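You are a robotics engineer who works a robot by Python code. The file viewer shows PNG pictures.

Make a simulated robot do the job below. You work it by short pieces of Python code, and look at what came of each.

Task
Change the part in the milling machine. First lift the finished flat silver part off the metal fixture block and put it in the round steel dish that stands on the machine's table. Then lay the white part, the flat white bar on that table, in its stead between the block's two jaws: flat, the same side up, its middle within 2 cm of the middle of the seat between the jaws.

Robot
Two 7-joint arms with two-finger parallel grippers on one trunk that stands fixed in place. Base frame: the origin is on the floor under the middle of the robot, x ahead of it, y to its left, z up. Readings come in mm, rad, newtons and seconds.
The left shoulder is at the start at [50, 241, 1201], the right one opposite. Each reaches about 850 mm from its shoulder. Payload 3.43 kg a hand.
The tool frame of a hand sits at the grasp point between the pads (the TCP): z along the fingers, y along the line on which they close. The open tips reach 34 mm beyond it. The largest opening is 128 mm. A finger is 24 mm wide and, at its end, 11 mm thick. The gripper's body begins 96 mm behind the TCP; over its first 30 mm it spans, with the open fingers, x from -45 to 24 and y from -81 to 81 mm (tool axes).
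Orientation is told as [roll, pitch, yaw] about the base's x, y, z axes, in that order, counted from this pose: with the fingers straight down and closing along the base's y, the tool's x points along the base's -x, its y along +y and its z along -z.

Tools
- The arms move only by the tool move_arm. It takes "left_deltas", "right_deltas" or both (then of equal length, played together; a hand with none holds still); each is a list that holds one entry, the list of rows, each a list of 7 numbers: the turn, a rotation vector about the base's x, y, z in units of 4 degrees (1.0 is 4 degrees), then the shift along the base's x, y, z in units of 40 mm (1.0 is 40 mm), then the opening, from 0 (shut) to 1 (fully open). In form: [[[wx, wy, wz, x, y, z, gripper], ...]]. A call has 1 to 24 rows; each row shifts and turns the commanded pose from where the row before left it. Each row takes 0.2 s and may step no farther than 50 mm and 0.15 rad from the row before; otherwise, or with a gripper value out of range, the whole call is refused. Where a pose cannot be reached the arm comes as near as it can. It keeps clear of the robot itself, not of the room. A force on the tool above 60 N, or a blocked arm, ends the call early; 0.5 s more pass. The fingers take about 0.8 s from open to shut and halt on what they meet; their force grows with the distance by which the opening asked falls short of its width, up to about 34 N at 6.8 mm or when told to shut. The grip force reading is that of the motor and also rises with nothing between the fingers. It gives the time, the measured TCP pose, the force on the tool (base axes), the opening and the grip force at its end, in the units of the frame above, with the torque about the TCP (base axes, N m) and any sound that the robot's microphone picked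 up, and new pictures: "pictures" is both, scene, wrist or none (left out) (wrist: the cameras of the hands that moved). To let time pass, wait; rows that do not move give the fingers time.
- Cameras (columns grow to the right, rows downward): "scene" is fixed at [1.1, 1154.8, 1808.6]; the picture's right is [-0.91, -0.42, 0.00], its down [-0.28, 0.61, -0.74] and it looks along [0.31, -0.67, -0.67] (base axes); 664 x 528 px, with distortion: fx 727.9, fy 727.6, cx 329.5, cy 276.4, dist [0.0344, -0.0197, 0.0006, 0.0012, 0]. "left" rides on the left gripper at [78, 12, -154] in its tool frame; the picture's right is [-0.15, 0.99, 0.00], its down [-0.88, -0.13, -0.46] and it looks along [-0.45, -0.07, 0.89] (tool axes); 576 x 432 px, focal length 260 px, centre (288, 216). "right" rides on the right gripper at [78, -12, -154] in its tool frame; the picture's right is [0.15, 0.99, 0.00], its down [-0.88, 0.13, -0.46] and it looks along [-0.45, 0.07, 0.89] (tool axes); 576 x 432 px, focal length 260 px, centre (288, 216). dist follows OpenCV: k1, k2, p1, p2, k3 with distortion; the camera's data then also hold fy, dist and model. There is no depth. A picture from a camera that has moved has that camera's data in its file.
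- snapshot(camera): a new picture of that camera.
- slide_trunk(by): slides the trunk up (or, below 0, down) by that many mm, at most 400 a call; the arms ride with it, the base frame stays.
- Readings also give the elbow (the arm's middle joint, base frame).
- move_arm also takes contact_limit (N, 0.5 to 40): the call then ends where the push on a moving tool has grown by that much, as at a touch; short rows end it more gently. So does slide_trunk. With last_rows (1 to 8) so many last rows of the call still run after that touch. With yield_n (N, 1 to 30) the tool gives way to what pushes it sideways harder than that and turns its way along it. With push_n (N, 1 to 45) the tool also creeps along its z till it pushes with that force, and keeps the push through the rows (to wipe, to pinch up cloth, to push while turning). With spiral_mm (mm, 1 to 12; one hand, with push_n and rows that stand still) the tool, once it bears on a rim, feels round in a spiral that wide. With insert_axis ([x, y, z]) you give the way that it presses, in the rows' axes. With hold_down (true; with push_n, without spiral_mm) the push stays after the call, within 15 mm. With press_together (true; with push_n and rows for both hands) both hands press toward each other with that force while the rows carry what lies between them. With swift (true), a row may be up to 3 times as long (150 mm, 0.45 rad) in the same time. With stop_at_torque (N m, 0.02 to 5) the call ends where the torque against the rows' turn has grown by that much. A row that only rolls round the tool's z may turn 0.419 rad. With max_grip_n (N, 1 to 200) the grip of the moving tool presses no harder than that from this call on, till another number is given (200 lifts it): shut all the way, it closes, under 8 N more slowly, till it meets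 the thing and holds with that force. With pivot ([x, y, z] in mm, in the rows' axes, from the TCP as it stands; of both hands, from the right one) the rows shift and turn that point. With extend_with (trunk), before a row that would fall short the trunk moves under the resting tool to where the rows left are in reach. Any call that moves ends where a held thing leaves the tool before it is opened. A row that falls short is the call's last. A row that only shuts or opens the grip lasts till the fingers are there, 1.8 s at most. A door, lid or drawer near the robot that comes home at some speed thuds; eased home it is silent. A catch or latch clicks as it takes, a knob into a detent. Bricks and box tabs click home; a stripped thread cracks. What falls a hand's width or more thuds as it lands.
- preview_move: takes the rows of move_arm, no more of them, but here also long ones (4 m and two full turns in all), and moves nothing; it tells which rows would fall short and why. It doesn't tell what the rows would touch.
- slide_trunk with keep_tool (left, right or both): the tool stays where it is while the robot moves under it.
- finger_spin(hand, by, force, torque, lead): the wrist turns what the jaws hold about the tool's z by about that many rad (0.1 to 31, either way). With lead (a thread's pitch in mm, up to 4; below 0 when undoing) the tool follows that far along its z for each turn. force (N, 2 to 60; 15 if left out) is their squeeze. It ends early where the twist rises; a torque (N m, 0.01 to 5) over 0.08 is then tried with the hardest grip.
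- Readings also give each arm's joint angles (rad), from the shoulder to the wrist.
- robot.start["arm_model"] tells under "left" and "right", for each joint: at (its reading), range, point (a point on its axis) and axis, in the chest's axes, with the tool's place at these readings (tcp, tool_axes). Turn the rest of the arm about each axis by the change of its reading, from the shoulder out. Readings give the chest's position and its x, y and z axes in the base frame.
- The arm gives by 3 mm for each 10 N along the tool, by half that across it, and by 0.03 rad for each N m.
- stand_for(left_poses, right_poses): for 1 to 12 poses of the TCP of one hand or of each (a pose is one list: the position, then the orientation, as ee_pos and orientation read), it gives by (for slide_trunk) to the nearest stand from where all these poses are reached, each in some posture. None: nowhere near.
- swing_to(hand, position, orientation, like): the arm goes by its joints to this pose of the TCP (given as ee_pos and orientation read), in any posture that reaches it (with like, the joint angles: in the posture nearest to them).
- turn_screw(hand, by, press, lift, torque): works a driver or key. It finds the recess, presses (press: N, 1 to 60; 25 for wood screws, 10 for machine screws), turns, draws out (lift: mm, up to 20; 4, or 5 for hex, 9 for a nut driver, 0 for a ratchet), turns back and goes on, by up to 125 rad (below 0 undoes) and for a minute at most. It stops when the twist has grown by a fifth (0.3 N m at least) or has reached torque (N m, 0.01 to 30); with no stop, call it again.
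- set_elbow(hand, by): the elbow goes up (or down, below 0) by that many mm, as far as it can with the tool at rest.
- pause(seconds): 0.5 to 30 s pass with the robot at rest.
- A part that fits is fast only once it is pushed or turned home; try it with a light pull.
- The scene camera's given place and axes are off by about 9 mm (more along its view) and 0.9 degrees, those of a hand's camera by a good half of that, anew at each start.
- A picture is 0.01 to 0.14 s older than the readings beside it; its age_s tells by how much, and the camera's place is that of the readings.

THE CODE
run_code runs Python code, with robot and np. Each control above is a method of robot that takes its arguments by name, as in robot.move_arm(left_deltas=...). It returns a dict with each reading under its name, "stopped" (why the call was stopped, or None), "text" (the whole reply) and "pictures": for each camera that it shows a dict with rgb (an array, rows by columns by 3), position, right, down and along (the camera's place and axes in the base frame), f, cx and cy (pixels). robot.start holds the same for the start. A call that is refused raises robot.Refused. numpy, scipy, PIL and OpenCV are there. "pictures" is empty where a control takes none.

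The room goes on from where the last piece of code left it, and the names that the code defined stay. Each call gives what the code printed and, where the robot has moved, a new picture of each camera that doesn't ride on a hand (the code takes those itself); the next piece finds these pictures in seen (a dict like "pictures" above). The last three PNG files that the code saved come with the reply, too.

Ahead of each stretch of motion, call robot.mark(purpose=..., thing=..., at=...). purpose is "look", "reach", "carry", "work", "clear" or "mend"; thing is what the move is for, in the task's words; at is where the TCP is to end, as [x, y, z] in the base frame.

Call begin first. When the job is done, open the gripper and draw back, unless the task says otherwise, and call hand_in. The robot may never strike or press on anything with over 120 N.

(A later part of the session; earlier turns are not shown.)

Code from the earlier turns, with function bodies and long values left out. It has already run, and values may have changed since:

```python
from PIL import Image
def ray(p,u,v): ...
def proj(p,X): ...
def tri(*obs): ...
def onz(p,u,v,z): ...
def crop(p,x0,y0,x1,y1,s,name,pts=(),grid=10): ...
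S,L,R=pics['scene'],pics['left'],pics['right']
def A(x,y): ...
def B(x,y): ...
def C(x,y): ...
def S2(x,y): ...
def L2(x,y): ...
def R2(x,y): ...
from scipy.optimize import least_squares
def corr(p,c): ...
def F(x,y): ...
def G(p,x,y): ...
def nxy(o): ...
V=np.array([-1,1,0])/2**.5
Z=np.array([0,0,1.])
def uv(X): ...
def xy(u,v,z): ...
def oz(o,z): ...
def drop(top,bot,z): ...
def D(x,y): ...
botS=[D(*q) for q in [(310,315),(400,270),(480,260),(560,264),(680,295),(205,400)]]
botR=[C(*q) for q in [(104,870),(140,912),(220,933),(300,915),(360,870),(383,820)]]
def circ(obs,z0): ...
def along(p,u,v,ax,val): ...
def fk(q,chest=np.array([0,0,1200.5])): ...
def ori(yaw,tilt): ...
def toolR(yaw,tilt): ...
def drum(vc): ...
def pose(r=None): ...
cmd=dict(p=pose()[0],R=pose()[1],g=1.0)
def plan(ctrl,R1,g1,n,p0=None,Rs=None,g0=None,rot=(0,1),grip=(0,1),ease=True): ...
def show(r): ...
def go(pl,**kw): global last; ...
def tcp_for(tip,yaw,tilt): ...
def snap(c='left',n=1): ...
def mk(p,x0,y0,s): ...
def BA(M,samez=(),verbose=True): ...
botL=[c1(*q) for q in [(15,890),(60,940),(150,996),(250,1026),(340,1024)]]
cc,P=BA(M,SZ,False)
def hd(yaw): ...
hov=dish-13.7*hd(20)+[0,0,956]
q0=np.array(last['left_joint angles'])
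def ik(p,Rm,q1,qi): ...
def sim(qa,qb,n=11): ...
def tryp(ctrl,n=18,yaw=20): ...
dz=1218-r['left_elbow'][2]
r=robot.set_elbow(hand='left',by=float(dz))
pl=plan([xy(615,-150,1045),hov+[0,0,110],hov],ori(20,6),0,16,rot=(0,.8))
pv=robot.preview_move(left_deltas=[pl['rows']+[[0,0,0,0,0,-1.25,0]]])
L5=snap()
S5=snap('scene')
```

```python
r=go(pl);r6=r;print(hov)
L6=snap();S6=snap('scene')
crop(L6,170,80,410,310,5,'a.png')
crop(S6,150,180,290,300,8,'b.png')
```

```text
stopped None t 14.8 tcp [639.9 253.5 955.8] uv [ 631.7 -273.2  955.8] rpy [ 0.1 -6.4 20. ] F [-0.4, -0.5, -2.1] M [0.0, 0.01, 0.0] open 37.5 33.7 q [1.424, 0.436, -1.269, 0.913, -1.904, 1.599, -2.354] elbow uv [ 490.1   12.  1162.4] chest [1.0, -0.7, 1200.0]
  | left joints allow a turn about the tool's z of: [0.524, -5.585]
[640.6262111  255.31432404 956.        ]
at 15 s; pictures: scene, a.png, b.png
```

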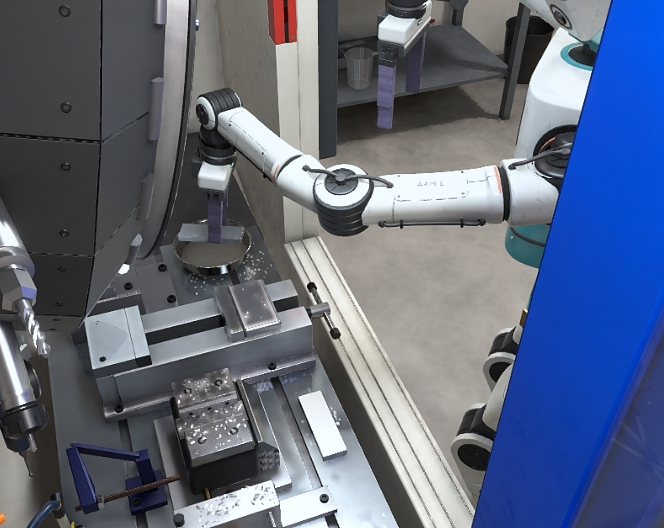

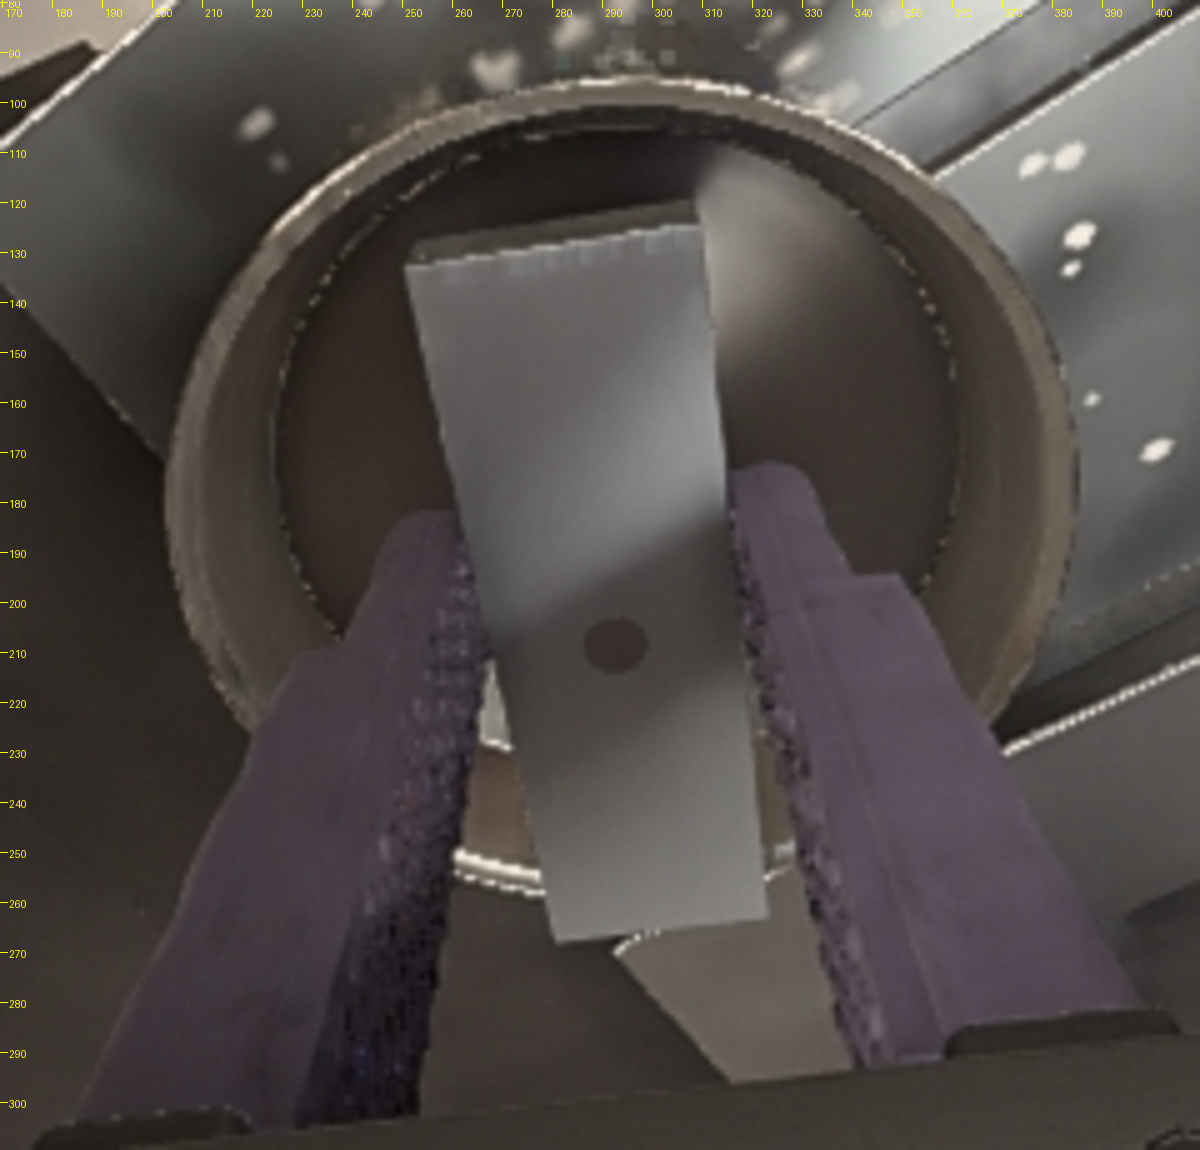

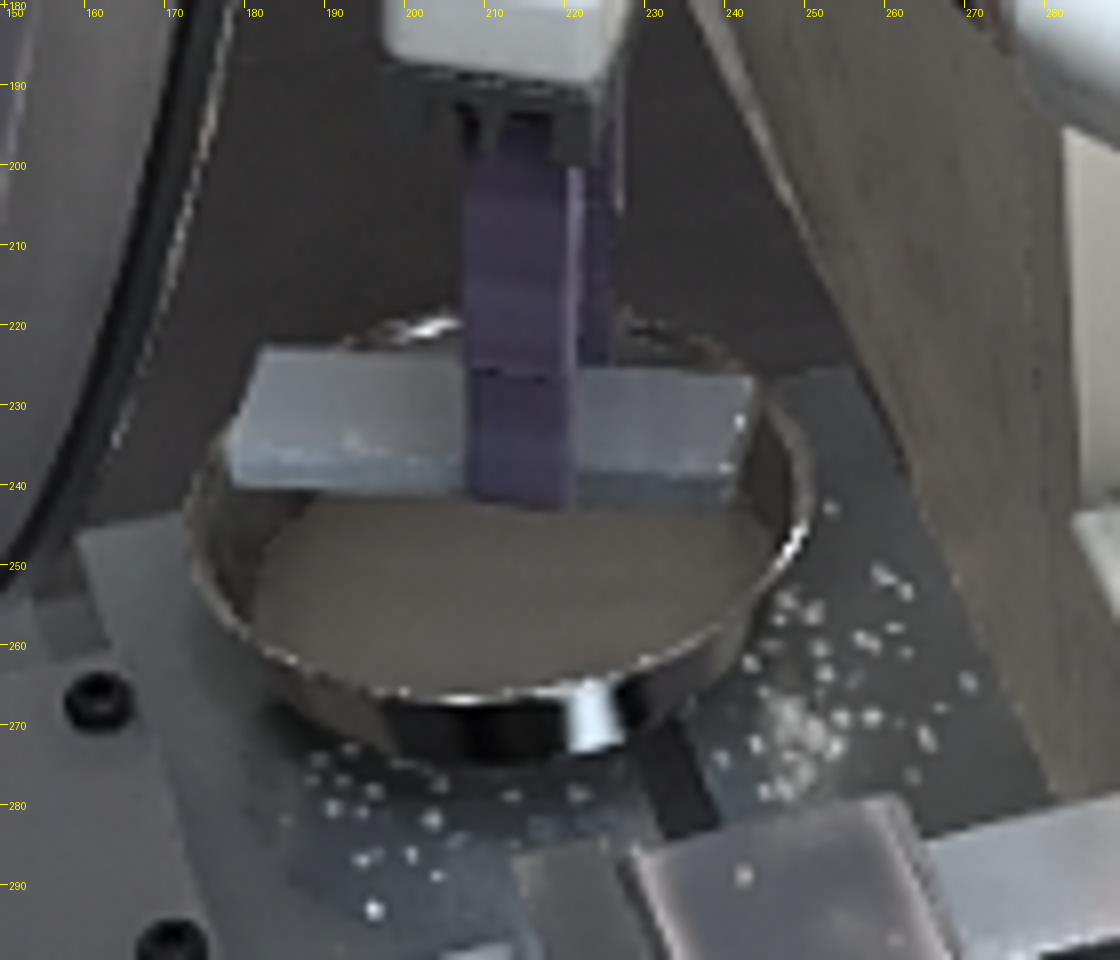

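```python
a6=mk(L6,170,80,5)
rim6=[a6(*q) for q in [(166,490),(185,620),(235,715),(190,360),(270,232),(350,162),(480,100),(630,78),(780,98),(920,165),(1030,300),(1078,460),(1060,600),(1010,705),(500,886),(790,870)]]
bot6=[a6(*q) for q in [(275,450),(295,560),(335,635),(288,360),(330,272),(385,207),(440,172),(530,140),(600,128),(720,143),(790,170),(855,211),(920,288),(952,370),(952,500),(925,580),(495,743),(762,733)]]
def circ2(obs,z):
    Q=np.array([oz(o,z)[:2] for o in obs]);s=least_squares(lambda x:np.linalg.norm(Q-x[:2],axis=1)-x[2],[650,260,65]);return s.x.round(1),np.abs(s.fun).max().round(1)
print(circ(bot6+botS+botR+botL,868))
for z in (865,867,869): print(z,circ2(bot6,z))
for z in (897,900,903): print(z,circ2(rim6,z))
zt=955.8-27.2
cs=np.array([oz(a6(*q),zt) for q in [(405,266),(701,224),(768,917),(556,943)]]);print(cs,cs.mean(0),oz(a6(616,646),zt))
```

```text
(array([654.7, 260.2, 868.9,  64.4]), array([ 647. , -279. ,  868.9]), np.float64(2.982023810099477))
865 (array([656.6, 260.5,  65.6]), np.float64(0.8))
867 (array([655.7, 260.3,  65.1]), np.float64(0.8))
869 (array([654.8, 260. ,  64.5]), np.float64(0.8))
897 (array([655.9, 260.5,  77.4]), np.float64(0.5))
900 (array([654.4, 260. ,  76.2]), np.float64(0.5))
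903 (array([652.8, 259.6,  75. ]), np.float64(0.5))
[[602.6863332  219.53830557 928.6       ]
 [590.40776719 254.87529348 928.6       ]
 [702.11669089 295.07769548 928.6       ]
 [715.04004112 259.92447862 928.6       ]] [652.5627081  257.35394329 928.6       ] [652.74192561 257.41613159 928.6       ]
at 15 s; pictures: none, as the robot has not moved
```

```python
pl=plan([[642.8,256.6,945],[642.8,256.6,930],[642.8,256.6,902]],ori(20,6),0,8,ease=False)
r=go(pl,contact_limit=4);r7=r
L7=snap();S7=snap('scene')
crop(L7,170,80,410,310,5,'a.png')
crop(S7,150,180,290,300,8,'b.png')
```

```text
stopped stopped in row 7 (left hand): the force on the tool changed by as much as was asked; the commanded pose now lies on the row's line, as far along as the tool got t 17.1 tcp [641.9 255.5 920.9] uv [ 634.6 -273.2  920.9] rpy [ 0.1 -6.4 20. ] F [-0.9, -0.1, -0.4] M [0.03, 0.0, 0.0] open 37.5 34.2 q [1.375, 0.426, -1.286, 0.883, -1.916, 1.534, -2.367] elbow uv [ 487.7   11.5 1148. ] chest [0.6, -0.8, 1199.9]
  | left joints allow a turn about the tool's z of: [0.524, -5.585]
  | stopped in row 7 (left hand): the force on the tool changed by as much as was asked; the commanded pose now lies on the row's line, as far along as the tool got
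at 17 s; pictures: scene, a.png, b.png
```

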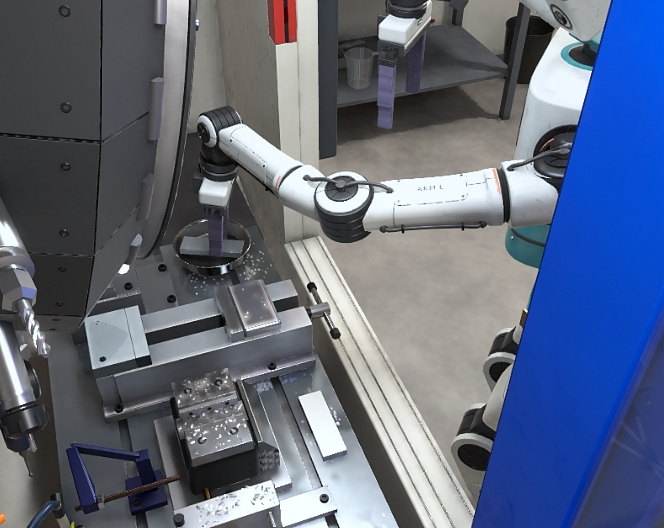

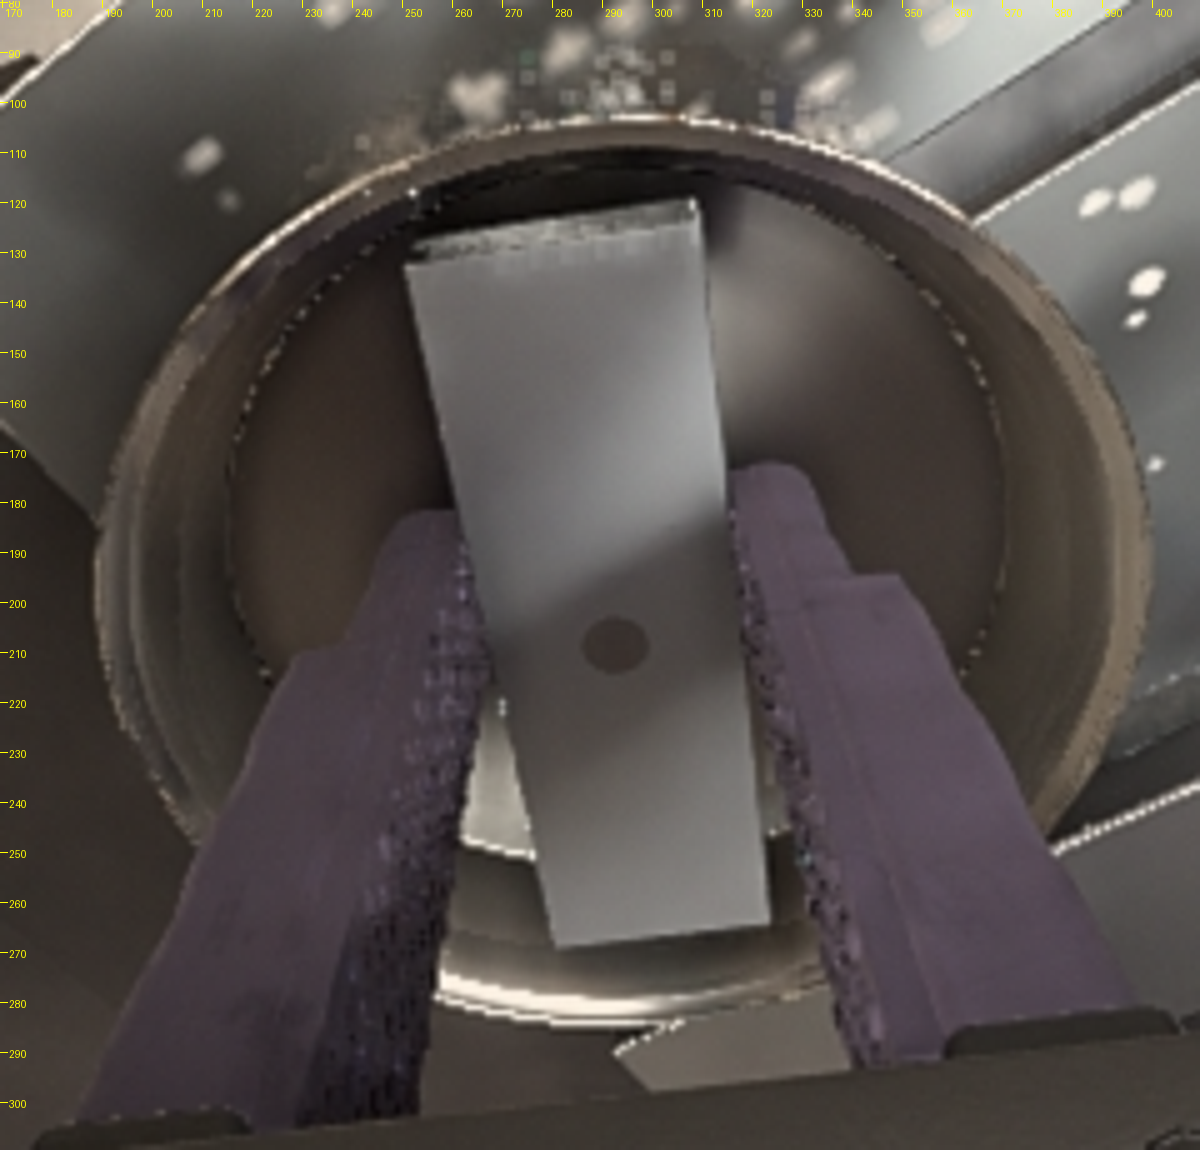

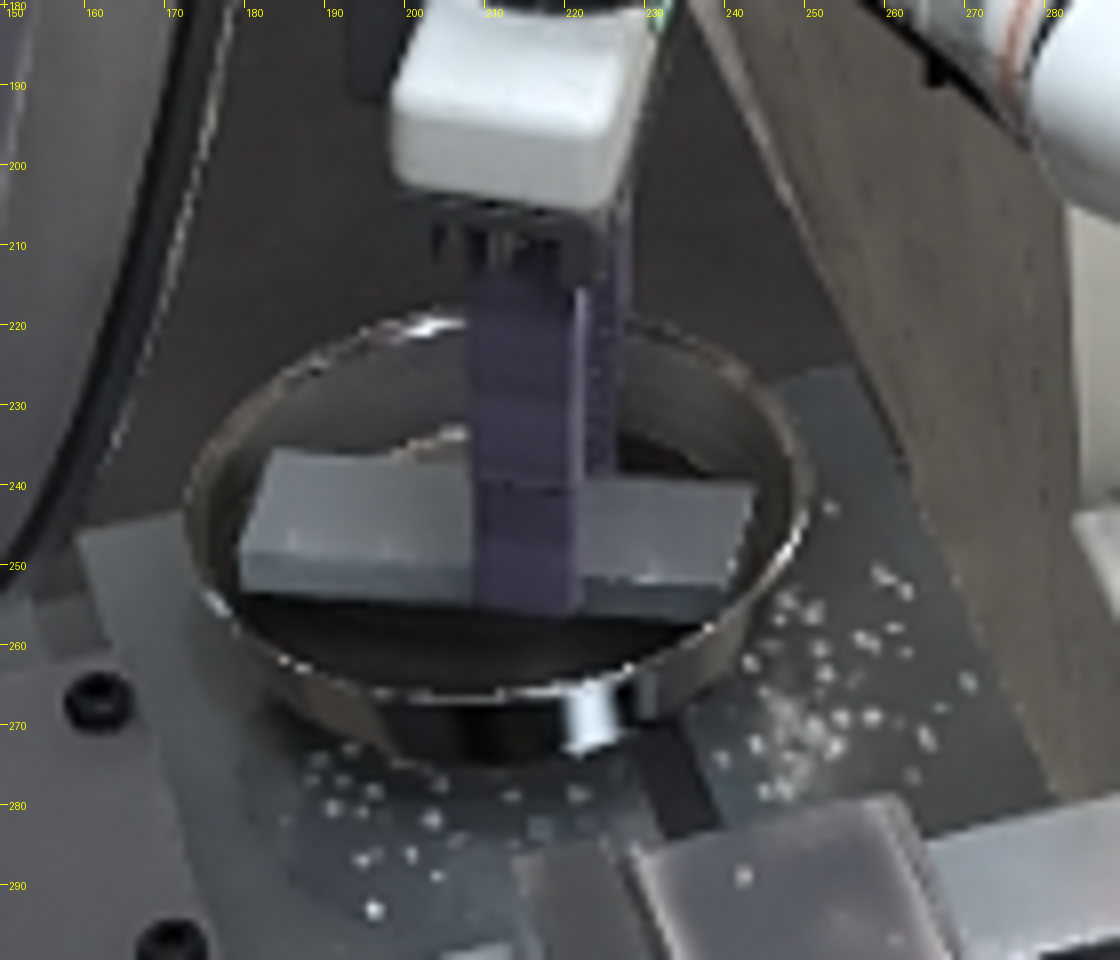

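```python
a7=mk(L7,170,80,5)
rim7=[a7(*q) for q in [(96,570),(115,700),(185,832),(130,410),(210,295),(300,217),(450,145),(630,116),(800,138),(970,220),(1090,355),(1153,560),(1130,700),(1060,832),(450,997),(560,1021),(680,1021),(810,990)]]
bot7=[a7(*q) for q in [(229,480),(238,605),(268,680),(247,400),(300,314),(370,247),(480,192),(620,168),(812,208),(893,258),(965,345),(1003,470),(1000,560),(975,652),(480,845),(530,856),(772,833)]]
print(circ(bot6+bot7,868),circ(rim6+rim7,900))
for z in (863,865,867,869): print(z,circ2(bot7,z))
for z in (897,900,903): print(z,circ2(rim7,z))
zt=920.9-27.2
cs=np.array([oz(a7(*q),zt) for q in [(405,266),(701,222),(770,923),(556,949)]]);print(cs,cs.mean(0),oz(a7(616,646),zt))
r=robot.snapshot(camera='left');print([k for k in r])
d=np.abs(S7['rgb'].astype(int)-S['rgb'].astype(int)).clip(0,85)*3
crop(dict(rgb=d.astype(np.uint8)),150,180,290,300,8,'b.png')
g=snap('left',6);g['rgb']=(255*(g['rgb']/255.)**.65).astype(np.uint8);crop(g,230,90,350,300,6,'a.png')
```

```text
(array([646.8, 257.9, 887. ,  59.2]), array([ 639.7, -275. ,  887. ]), np.float64(1.0859291411352388)) (array([649.2, 258.8, 910.3,  72. ]), array([ 642. , -276. ,  910.3]), np.float64(1.6282451587693316))
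863 (array([659.6, 261.6,  67.1]), np.float64(0.6))
865 (array([658.5, 261.3,  66.5]), np.float64(0.6))
867 (array([657.5, 261. ,  65.8]), np.float64(0.6))
869 (array([656.4, 260.7,  65.1]), np.float64(0.6))
897 (array([657.7, 261.5,  78.1]), np.float64(1.6))
900 (array([655.8, 261. ,  76.6]), np.float64(1.6))
903 (array([653.9, 260.5,  75.2]), np.float64(1.5))
[[605.20990019 221.00799113 893.7       ]
 [592.41711215 256.81000703 893.7       ]
 [707.35352732 298.69795475 893.7       ]
 [720.706007   262.56169522 893.7       ]] [656.42163667 259.76941203 893.7       ] [655.96592273 259.59366406 893.7       ]
['stopped', 'text', 'taken', 'pictures']
at 17 s; pictures: b.png, a.png
```

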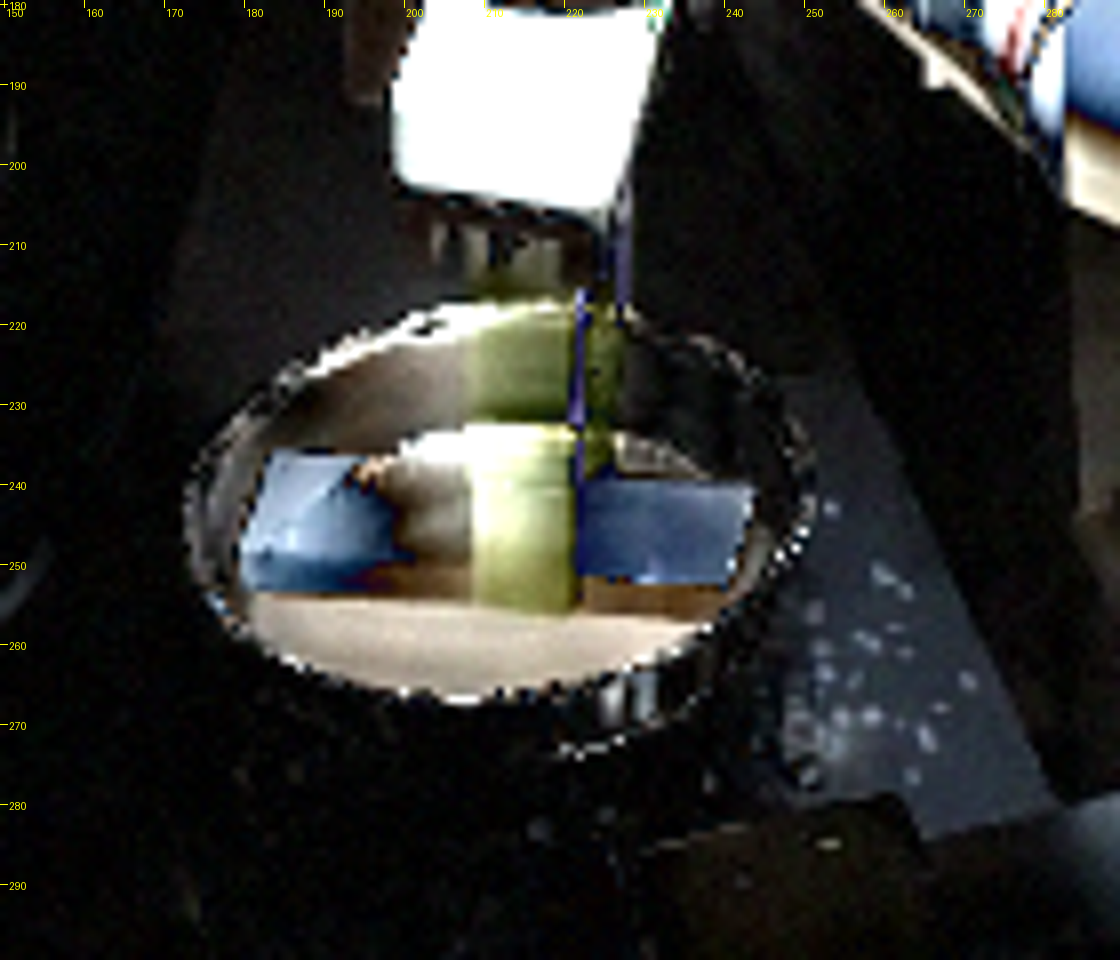

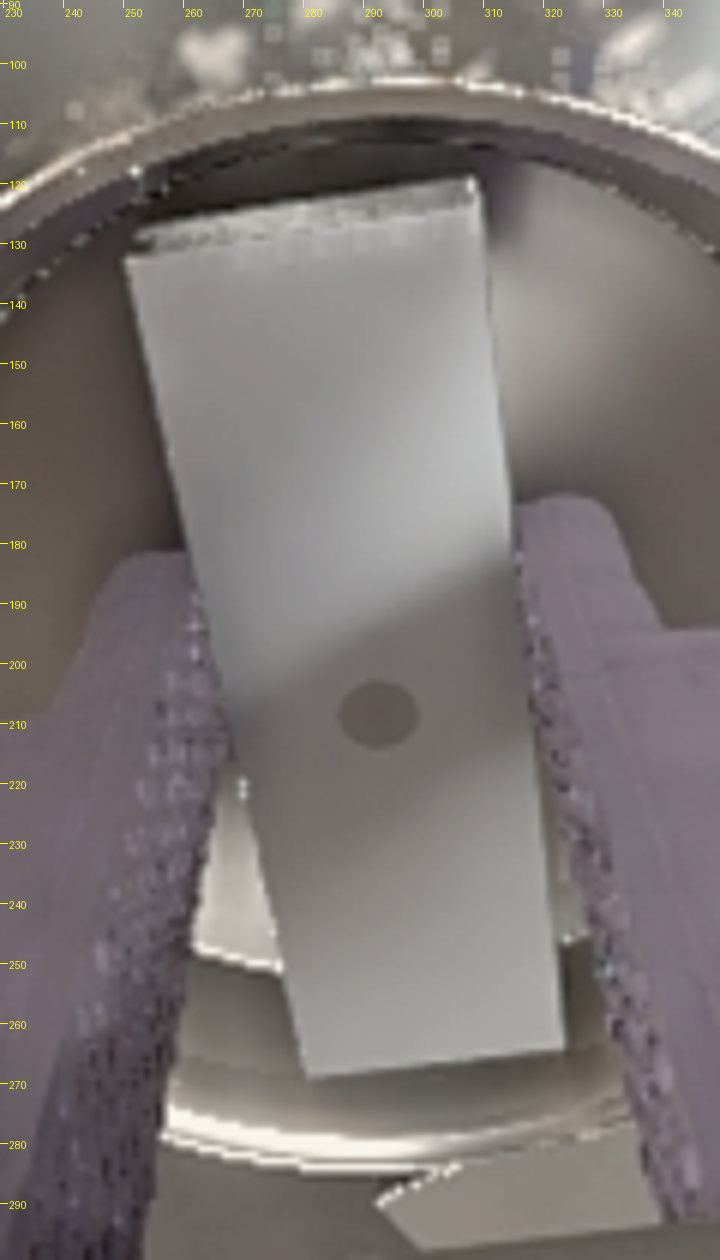

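```python
cmd.update(p=np.array([642.8,256.6,920.9]),R=ori(20,6))
t=cmd['p']-1.8*hd(20)
pl=plan([t,t,t+[0,0,-16]],ori(20,6),0,8,ease=False)
r=go(pl,contact_limit=5);r8=r
L8=snap();S8=snap('scene')
crop(L8,170,80,410,310,5,'a.png')
crop(S8,150,180,290,300,8,'b.png')
```

```text
stopped stopped in row 4 (left hand): the force on the tool changed by as much as was asked; the commanded pose now lies on the row's line, as far along as the tool got t 18.4 tcp [640.8 255.8 921.3] uv [ 634.  -272.2  921.3] rpy [-0.2 -6.7 19.8] F [0.7, -1.6, 1.0] M [-0.07, -0.06, -0.03] open 37.5 33.7 q [1.37, 0.438, -1.285, 0.902, -1.915, 1.527, -2.363] elbow uv [ 488.5   14.3 1147.8] chest [0.8, -1.0, 1200.0]
  | left joints allow a turn about the tool's z of: [0.524, -5.585]
  | stopped in row 4 (left hand): the force on the tool changed by as much as was asked; the commanded pose now lies on the row's line, as far along as the tool got
at 18 s; pictures: scene, a.png, b.png
```

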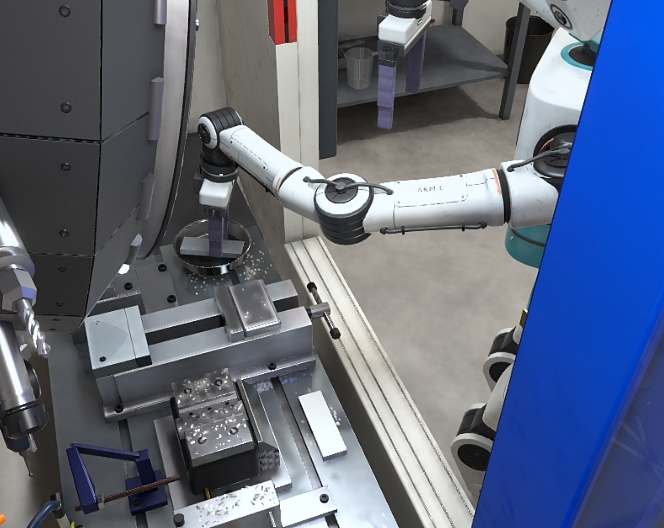

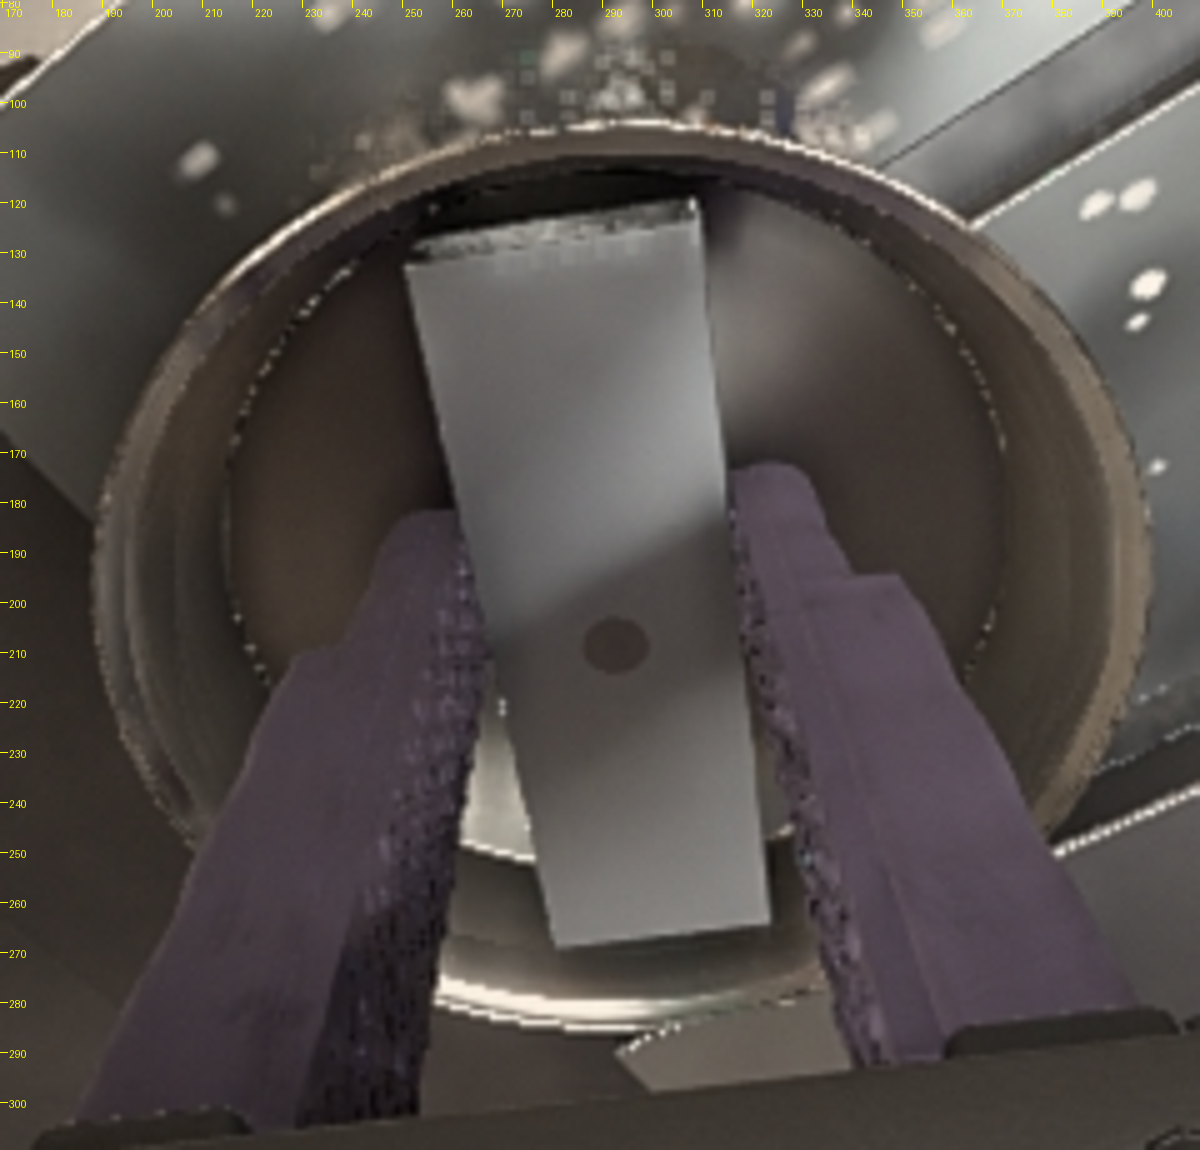

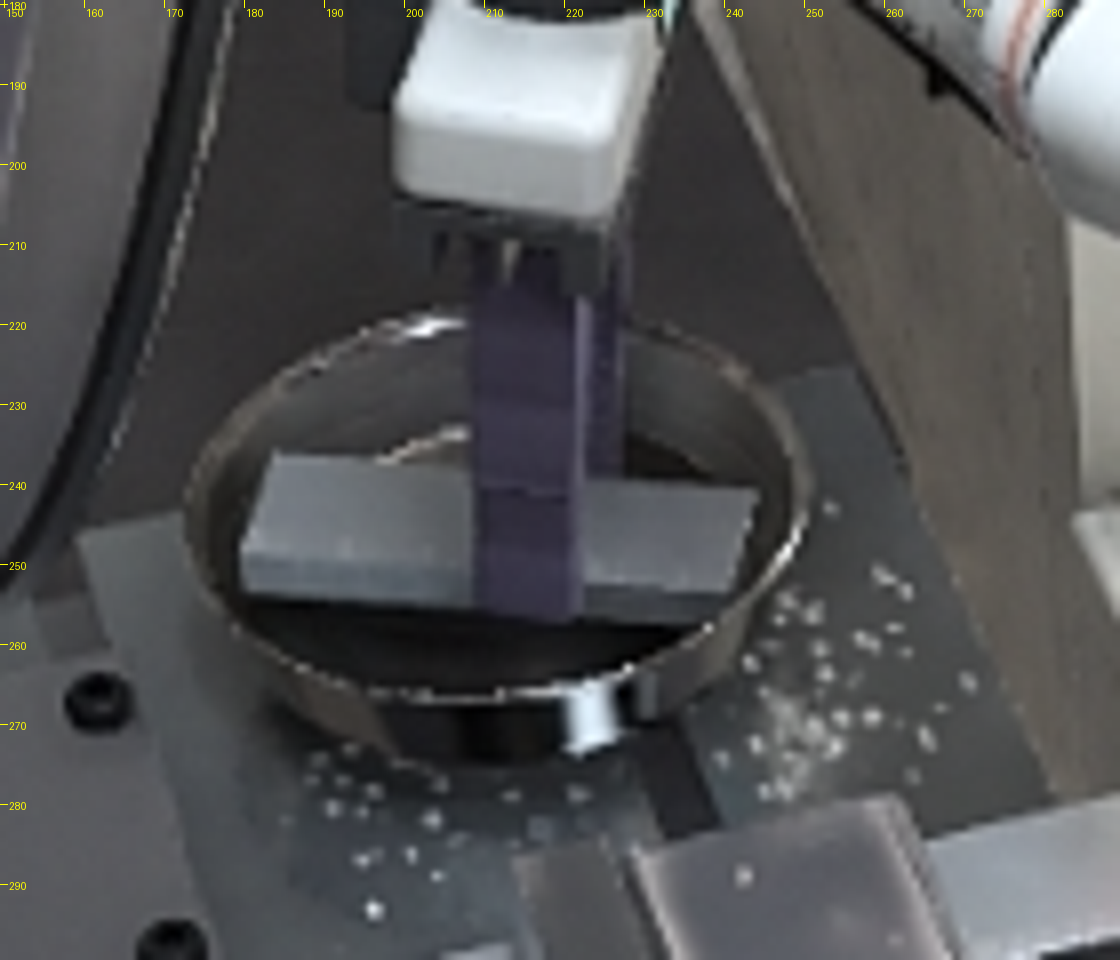

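```python
cmd.update(p=np.array([*t[:2],920.8]),R=ori(20,6))
robot.mark(purpose='clear',thing='finished silver part',at=[float(t[0]),float(t[1]),965.])
r=go(plan([cmd['p']],ori(20,6),56/128,1))
L9=snap();S9=snap('scene')
crop(L9,170,80,410,310,5,'a.png')
crop(S9,150,180,290,300,8,'b.png')
W=np.mean([P['white c%d'%i] for i in (1,2,3,4)],0);print(uv(W),[uv(P['white c%d'%i]) for i in (1,2,3,4)])
gW=W-13.5*V+28.2*Z;preW=gW+28*Z
pl=plan([cmd['p']+150*Z,xy(620,-250,1060),xy(585,130,1070),preW+130*Z,preW],ori(135,6),56/128,22,rot=(.1,.85))
print([uv(p).tolist() for p in pl['ps']],np.abs(np.array(pl['rows'])).max(0))
print(robot.preview_move(left_deltas=[pl['rows']+[[0,0,0,0,0,-.7,.4]]])['text'])
```

```text
stopped None t 18.9 tcp [640.6 255.9 920.5] uv [ 633.9 -272.   920.5] rpy [ 0.2 -6.2 19.8] F [-0.1, 0.3, 0.0] M [0.04, -0.01, 0.03] open 56.2 0.1 q [1.375, 0.428, -1.288, 0.88, -1.913, 1.536, -2.375] elbow uv [ 485.7   11.7 1148.2] chest [0.8, -0.7, 1200.0]
  | left joints allow a turn about the tool's z of: [0.524, -5.585]
[583.2 174.5 873.7] [array([564.6, 234.2, 873.8]), array([602.1, 234.3, 873.7]), array([564.5, 114.8, 873.8]), array([601.5, 114.6, 873.5])]
[[634.3, -272.3, 920.8], [634.3, -272.3, 931.4], [634.1, -271.8, 946.7], [633.6, -270.2, 966.2], [632.4, -265.0, 988.8], [629.8, -252.0, 1011.6], [626.1, -229.1, 1029.5], [622.0, -200.0, 1041.2], [617.7, -167.5, 1048.5], [613.4, -133.0, 1053.1], [609.2, -97.4, 1055.5], [605.2, -61.2, 1056.4], [601.2, -25.0, 1055.7], [597.5, 10.7, 1053.4], [594.0, 45.3, 1049.2], [590.7, 78.1, 1042.6], [587.9, 108.1, 1032.6], [585.6, 133.0, 1017.5], [584.1, 149.7, 997.0], [583.5, 157.5, 975.1], [583.3, 160.1, 955.8], [583.2, 160.9, 940.5], [583.2, 161.0, 929.9]] [0.         0.         2.34723266 0.71186957 0.57071108 0.57113922 0.4375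    ]
every row is in reach
at 19 s; pictures: scene, a.png, b.png
```

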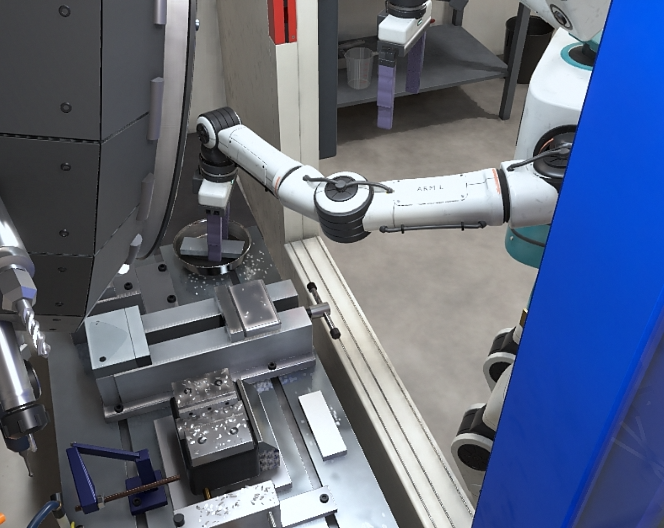

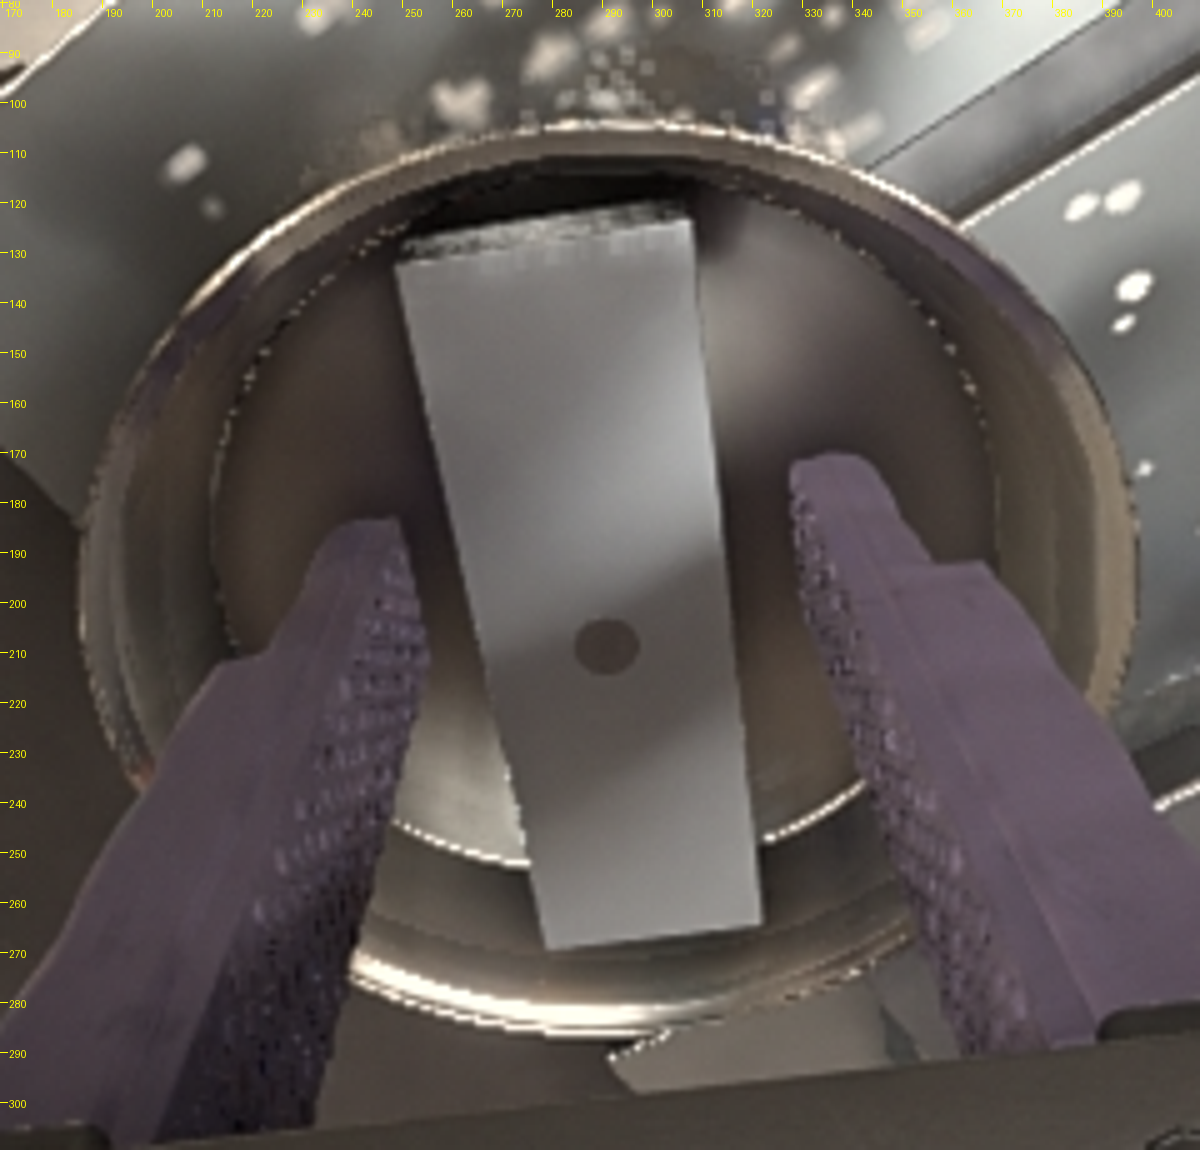

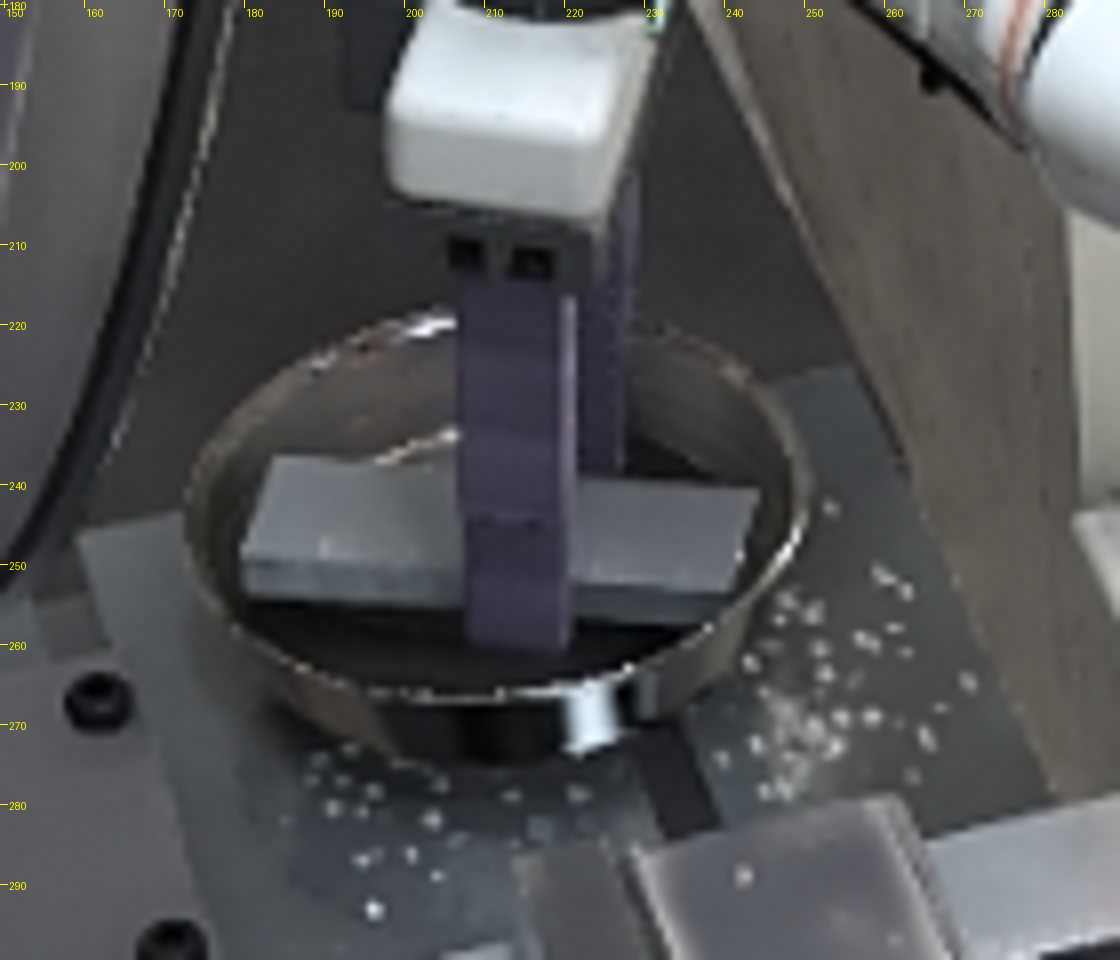

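```python
robot.mark(purpose='reach',thing='white part',at=[float(a) for a in gW])
pl=plan([cmd['p']+140*Z,xy(620,-240,1050),xy(592,50,1050),xy(585,125,1008)],ori(135,6),56/128,20,rot=(.05,1))
print([uv(p).tolist() for p in pl['ps']],np.abs(np.array(pl['rows'])).max(0))
pv=robot.preview_move(left_deltas=[pl['rows']])['text'];print(pv)
if 'every row' in pv:
    r=go(pl);r10=r
    L10=snap()
    Image.fromarray(L10['rgb']).resize((1152,864),Image.LANCZOS).save('a.png')
    crop(L10,220,110,380,260,7,'b.png',[proj(corr(L10,cc['left']),X) for X in P.values()])
```

```text
[[634.3, -272.3, 920.8], [634.3, -272.3, 930.5], [634.2, -271.8, 944.9], [633.7, -270.3, 963.2], [632.6, -265.9, 984.6], [630.3, -254.8, 1006.8], [626.6, -234.1, 1024.3], [622.4, -206.7, 1034.6], [618.1, -176.4, 1040.1], [614.0, -144.6, 1042.5], [610.0, -112.2, 1043.1], [606.2, -79.8, 1042.3], [602.6, -47.9, 1040.6], [599.3, -17.0, 1038.1], [596.2, 12.2, 1034.9], [593.4, 39.4, 1031.1], [590.9, 63.9, 1026.8], [588.8, 85.3, 1022.1], [587.1, 102.9, 1017.2], [585.8, 116.3, 1012.2], [585.0, 125.0, 1008.0]] [0.         0.         2.03746711 0.64335129 0.50599032 0.55428242 0.4375    ]
every row is in reach
stopped None t 23.3 tcp [ 324.9  502.6 1007.4] uv [ 585.1  125.7 1007.4] rpy [  0.1  -6.1 135. ] F [1.5, -0.2, 0.1] M [-0.01, 0.02, 0.01] open 56.2 0.0 q [1.473, 1.628, -1.337, 1.922, -1.569, 1.791, -0.496] elbow uv [ 427.   355.4 1205.1] chest [0.8, -0.7, 1199.9]
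  | left joints allow a turn about the tool's z of: [2.443, -3.491]
at 23 s; pictures: scene, a.png, b.png
```

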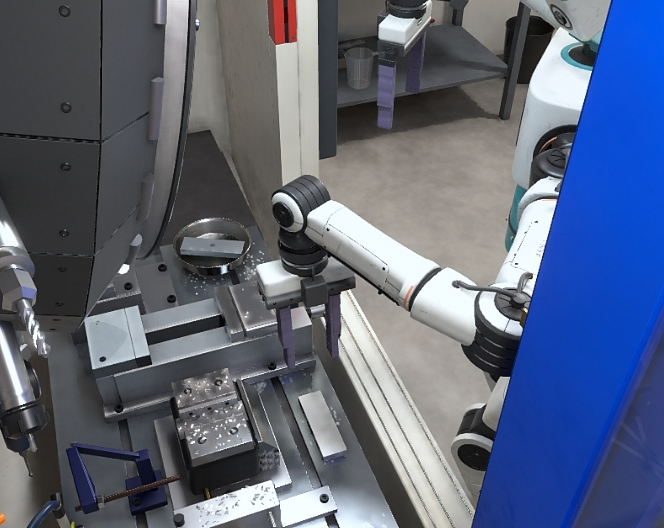

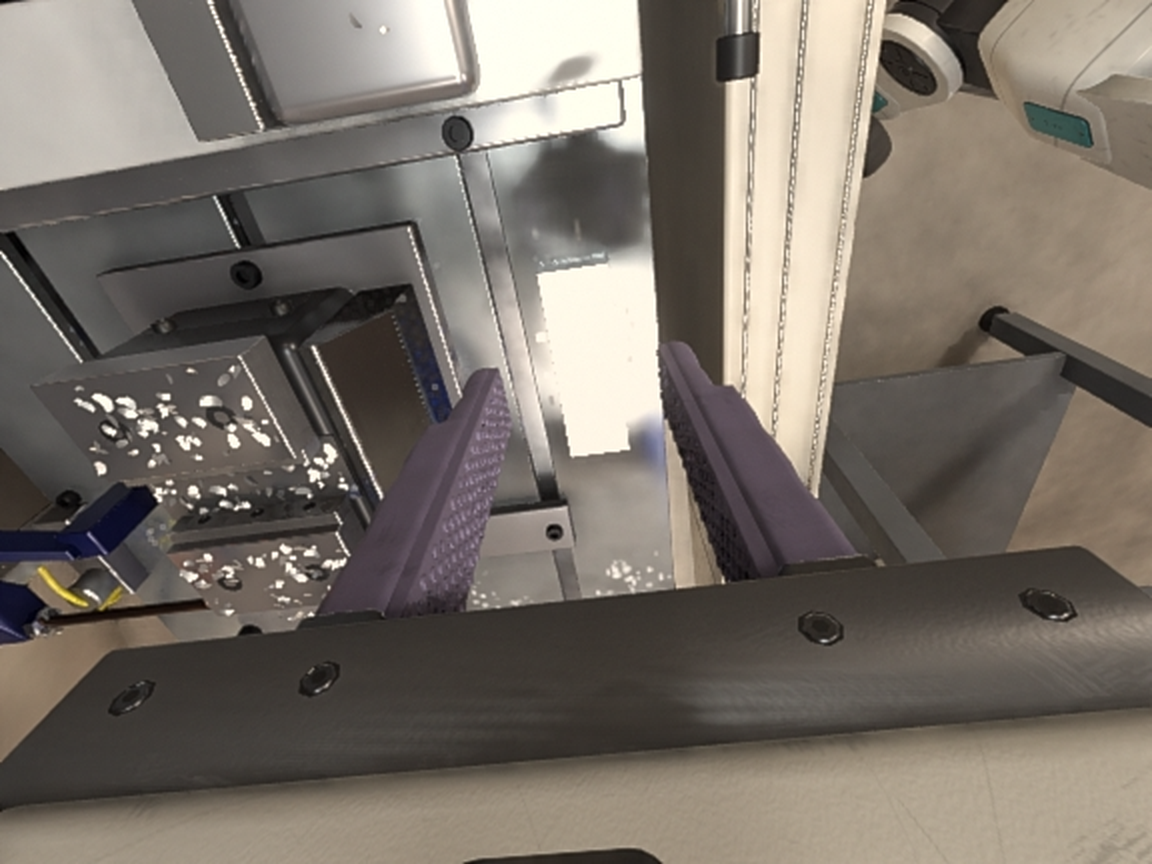

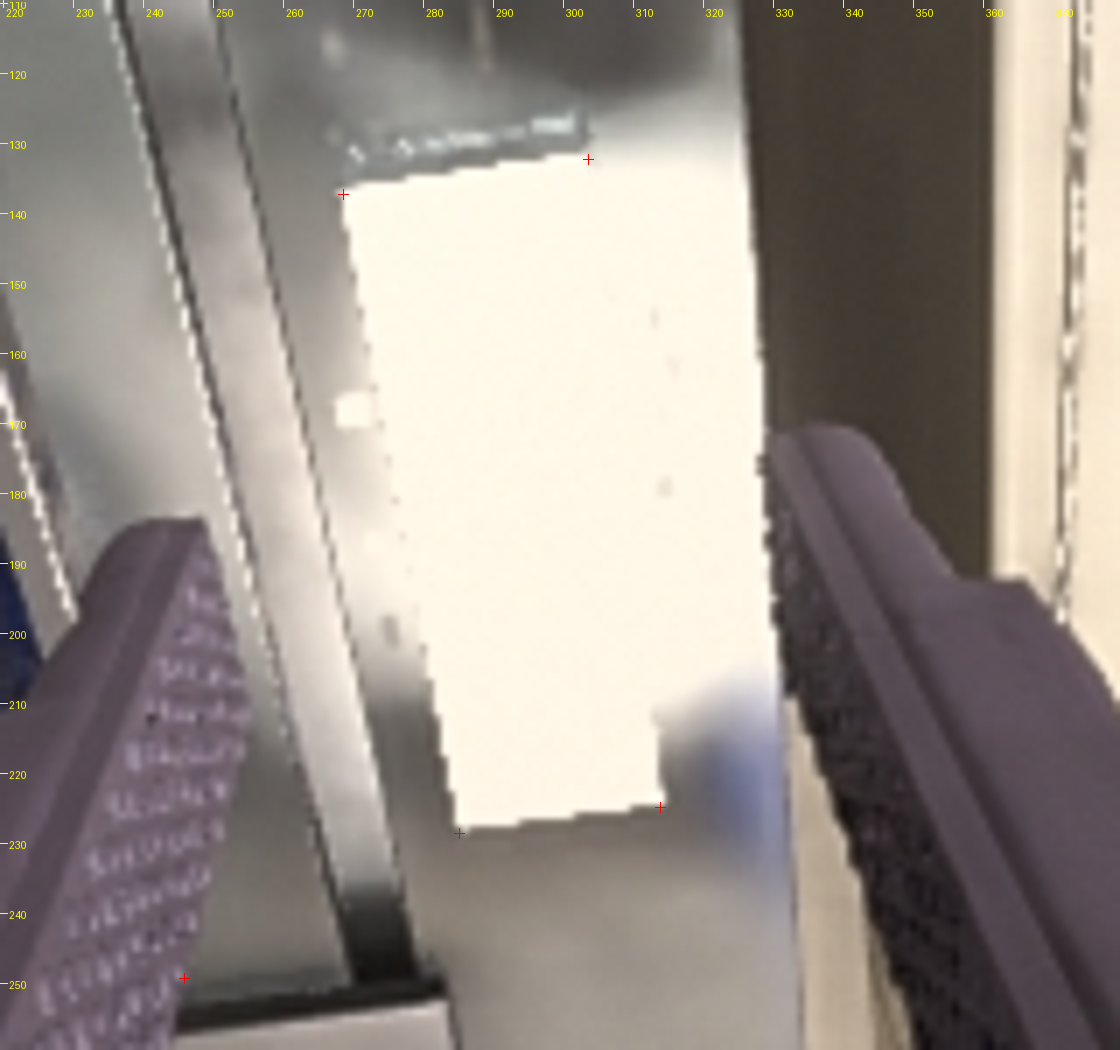

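```python
print('sill seen to',uv(oz((L10,345,292),793)),uv(oz((L10,360,290),793)))
gW=xy(583.2,160.5,901.9)
pl=plan([xy(583.5,156,985),gW+55*Z,gW],ori(135,6),56/128,8)
r=go(pl);r11=r
L11=snap();S11=snap('scene')
crop(L11,190,100,400,280,6,'a.png',[proj(corr(L11,cc['left']),X) for X in P.values()])
crop(S11,270,360,370,480,9,'b.png')
```

```text
sill seen to [514.6 468.1 793. ] [484.4 466.9 793. ]
stopped None t 25.3 tcp [298.2 526.2 900.2] uv [582.9 161.2 900.2] rpy [  0.1  -6.1 134.9] F [0.2, -0.1, 0.8] M [0.01, -0.01, 0.05] open 56.2 0.1 q [1.278, 1.71, -1.522, 1.923, -1.674, 1.422, -0.557] elbow uv [ 407.5  371.7 1206.6] chest [0.8, -0.8, 1199.9]
  | left joints allow a turn about the tool's z of: [2.443, -3.491]
at 25 s; pictures: scene, a.png, b.png
```

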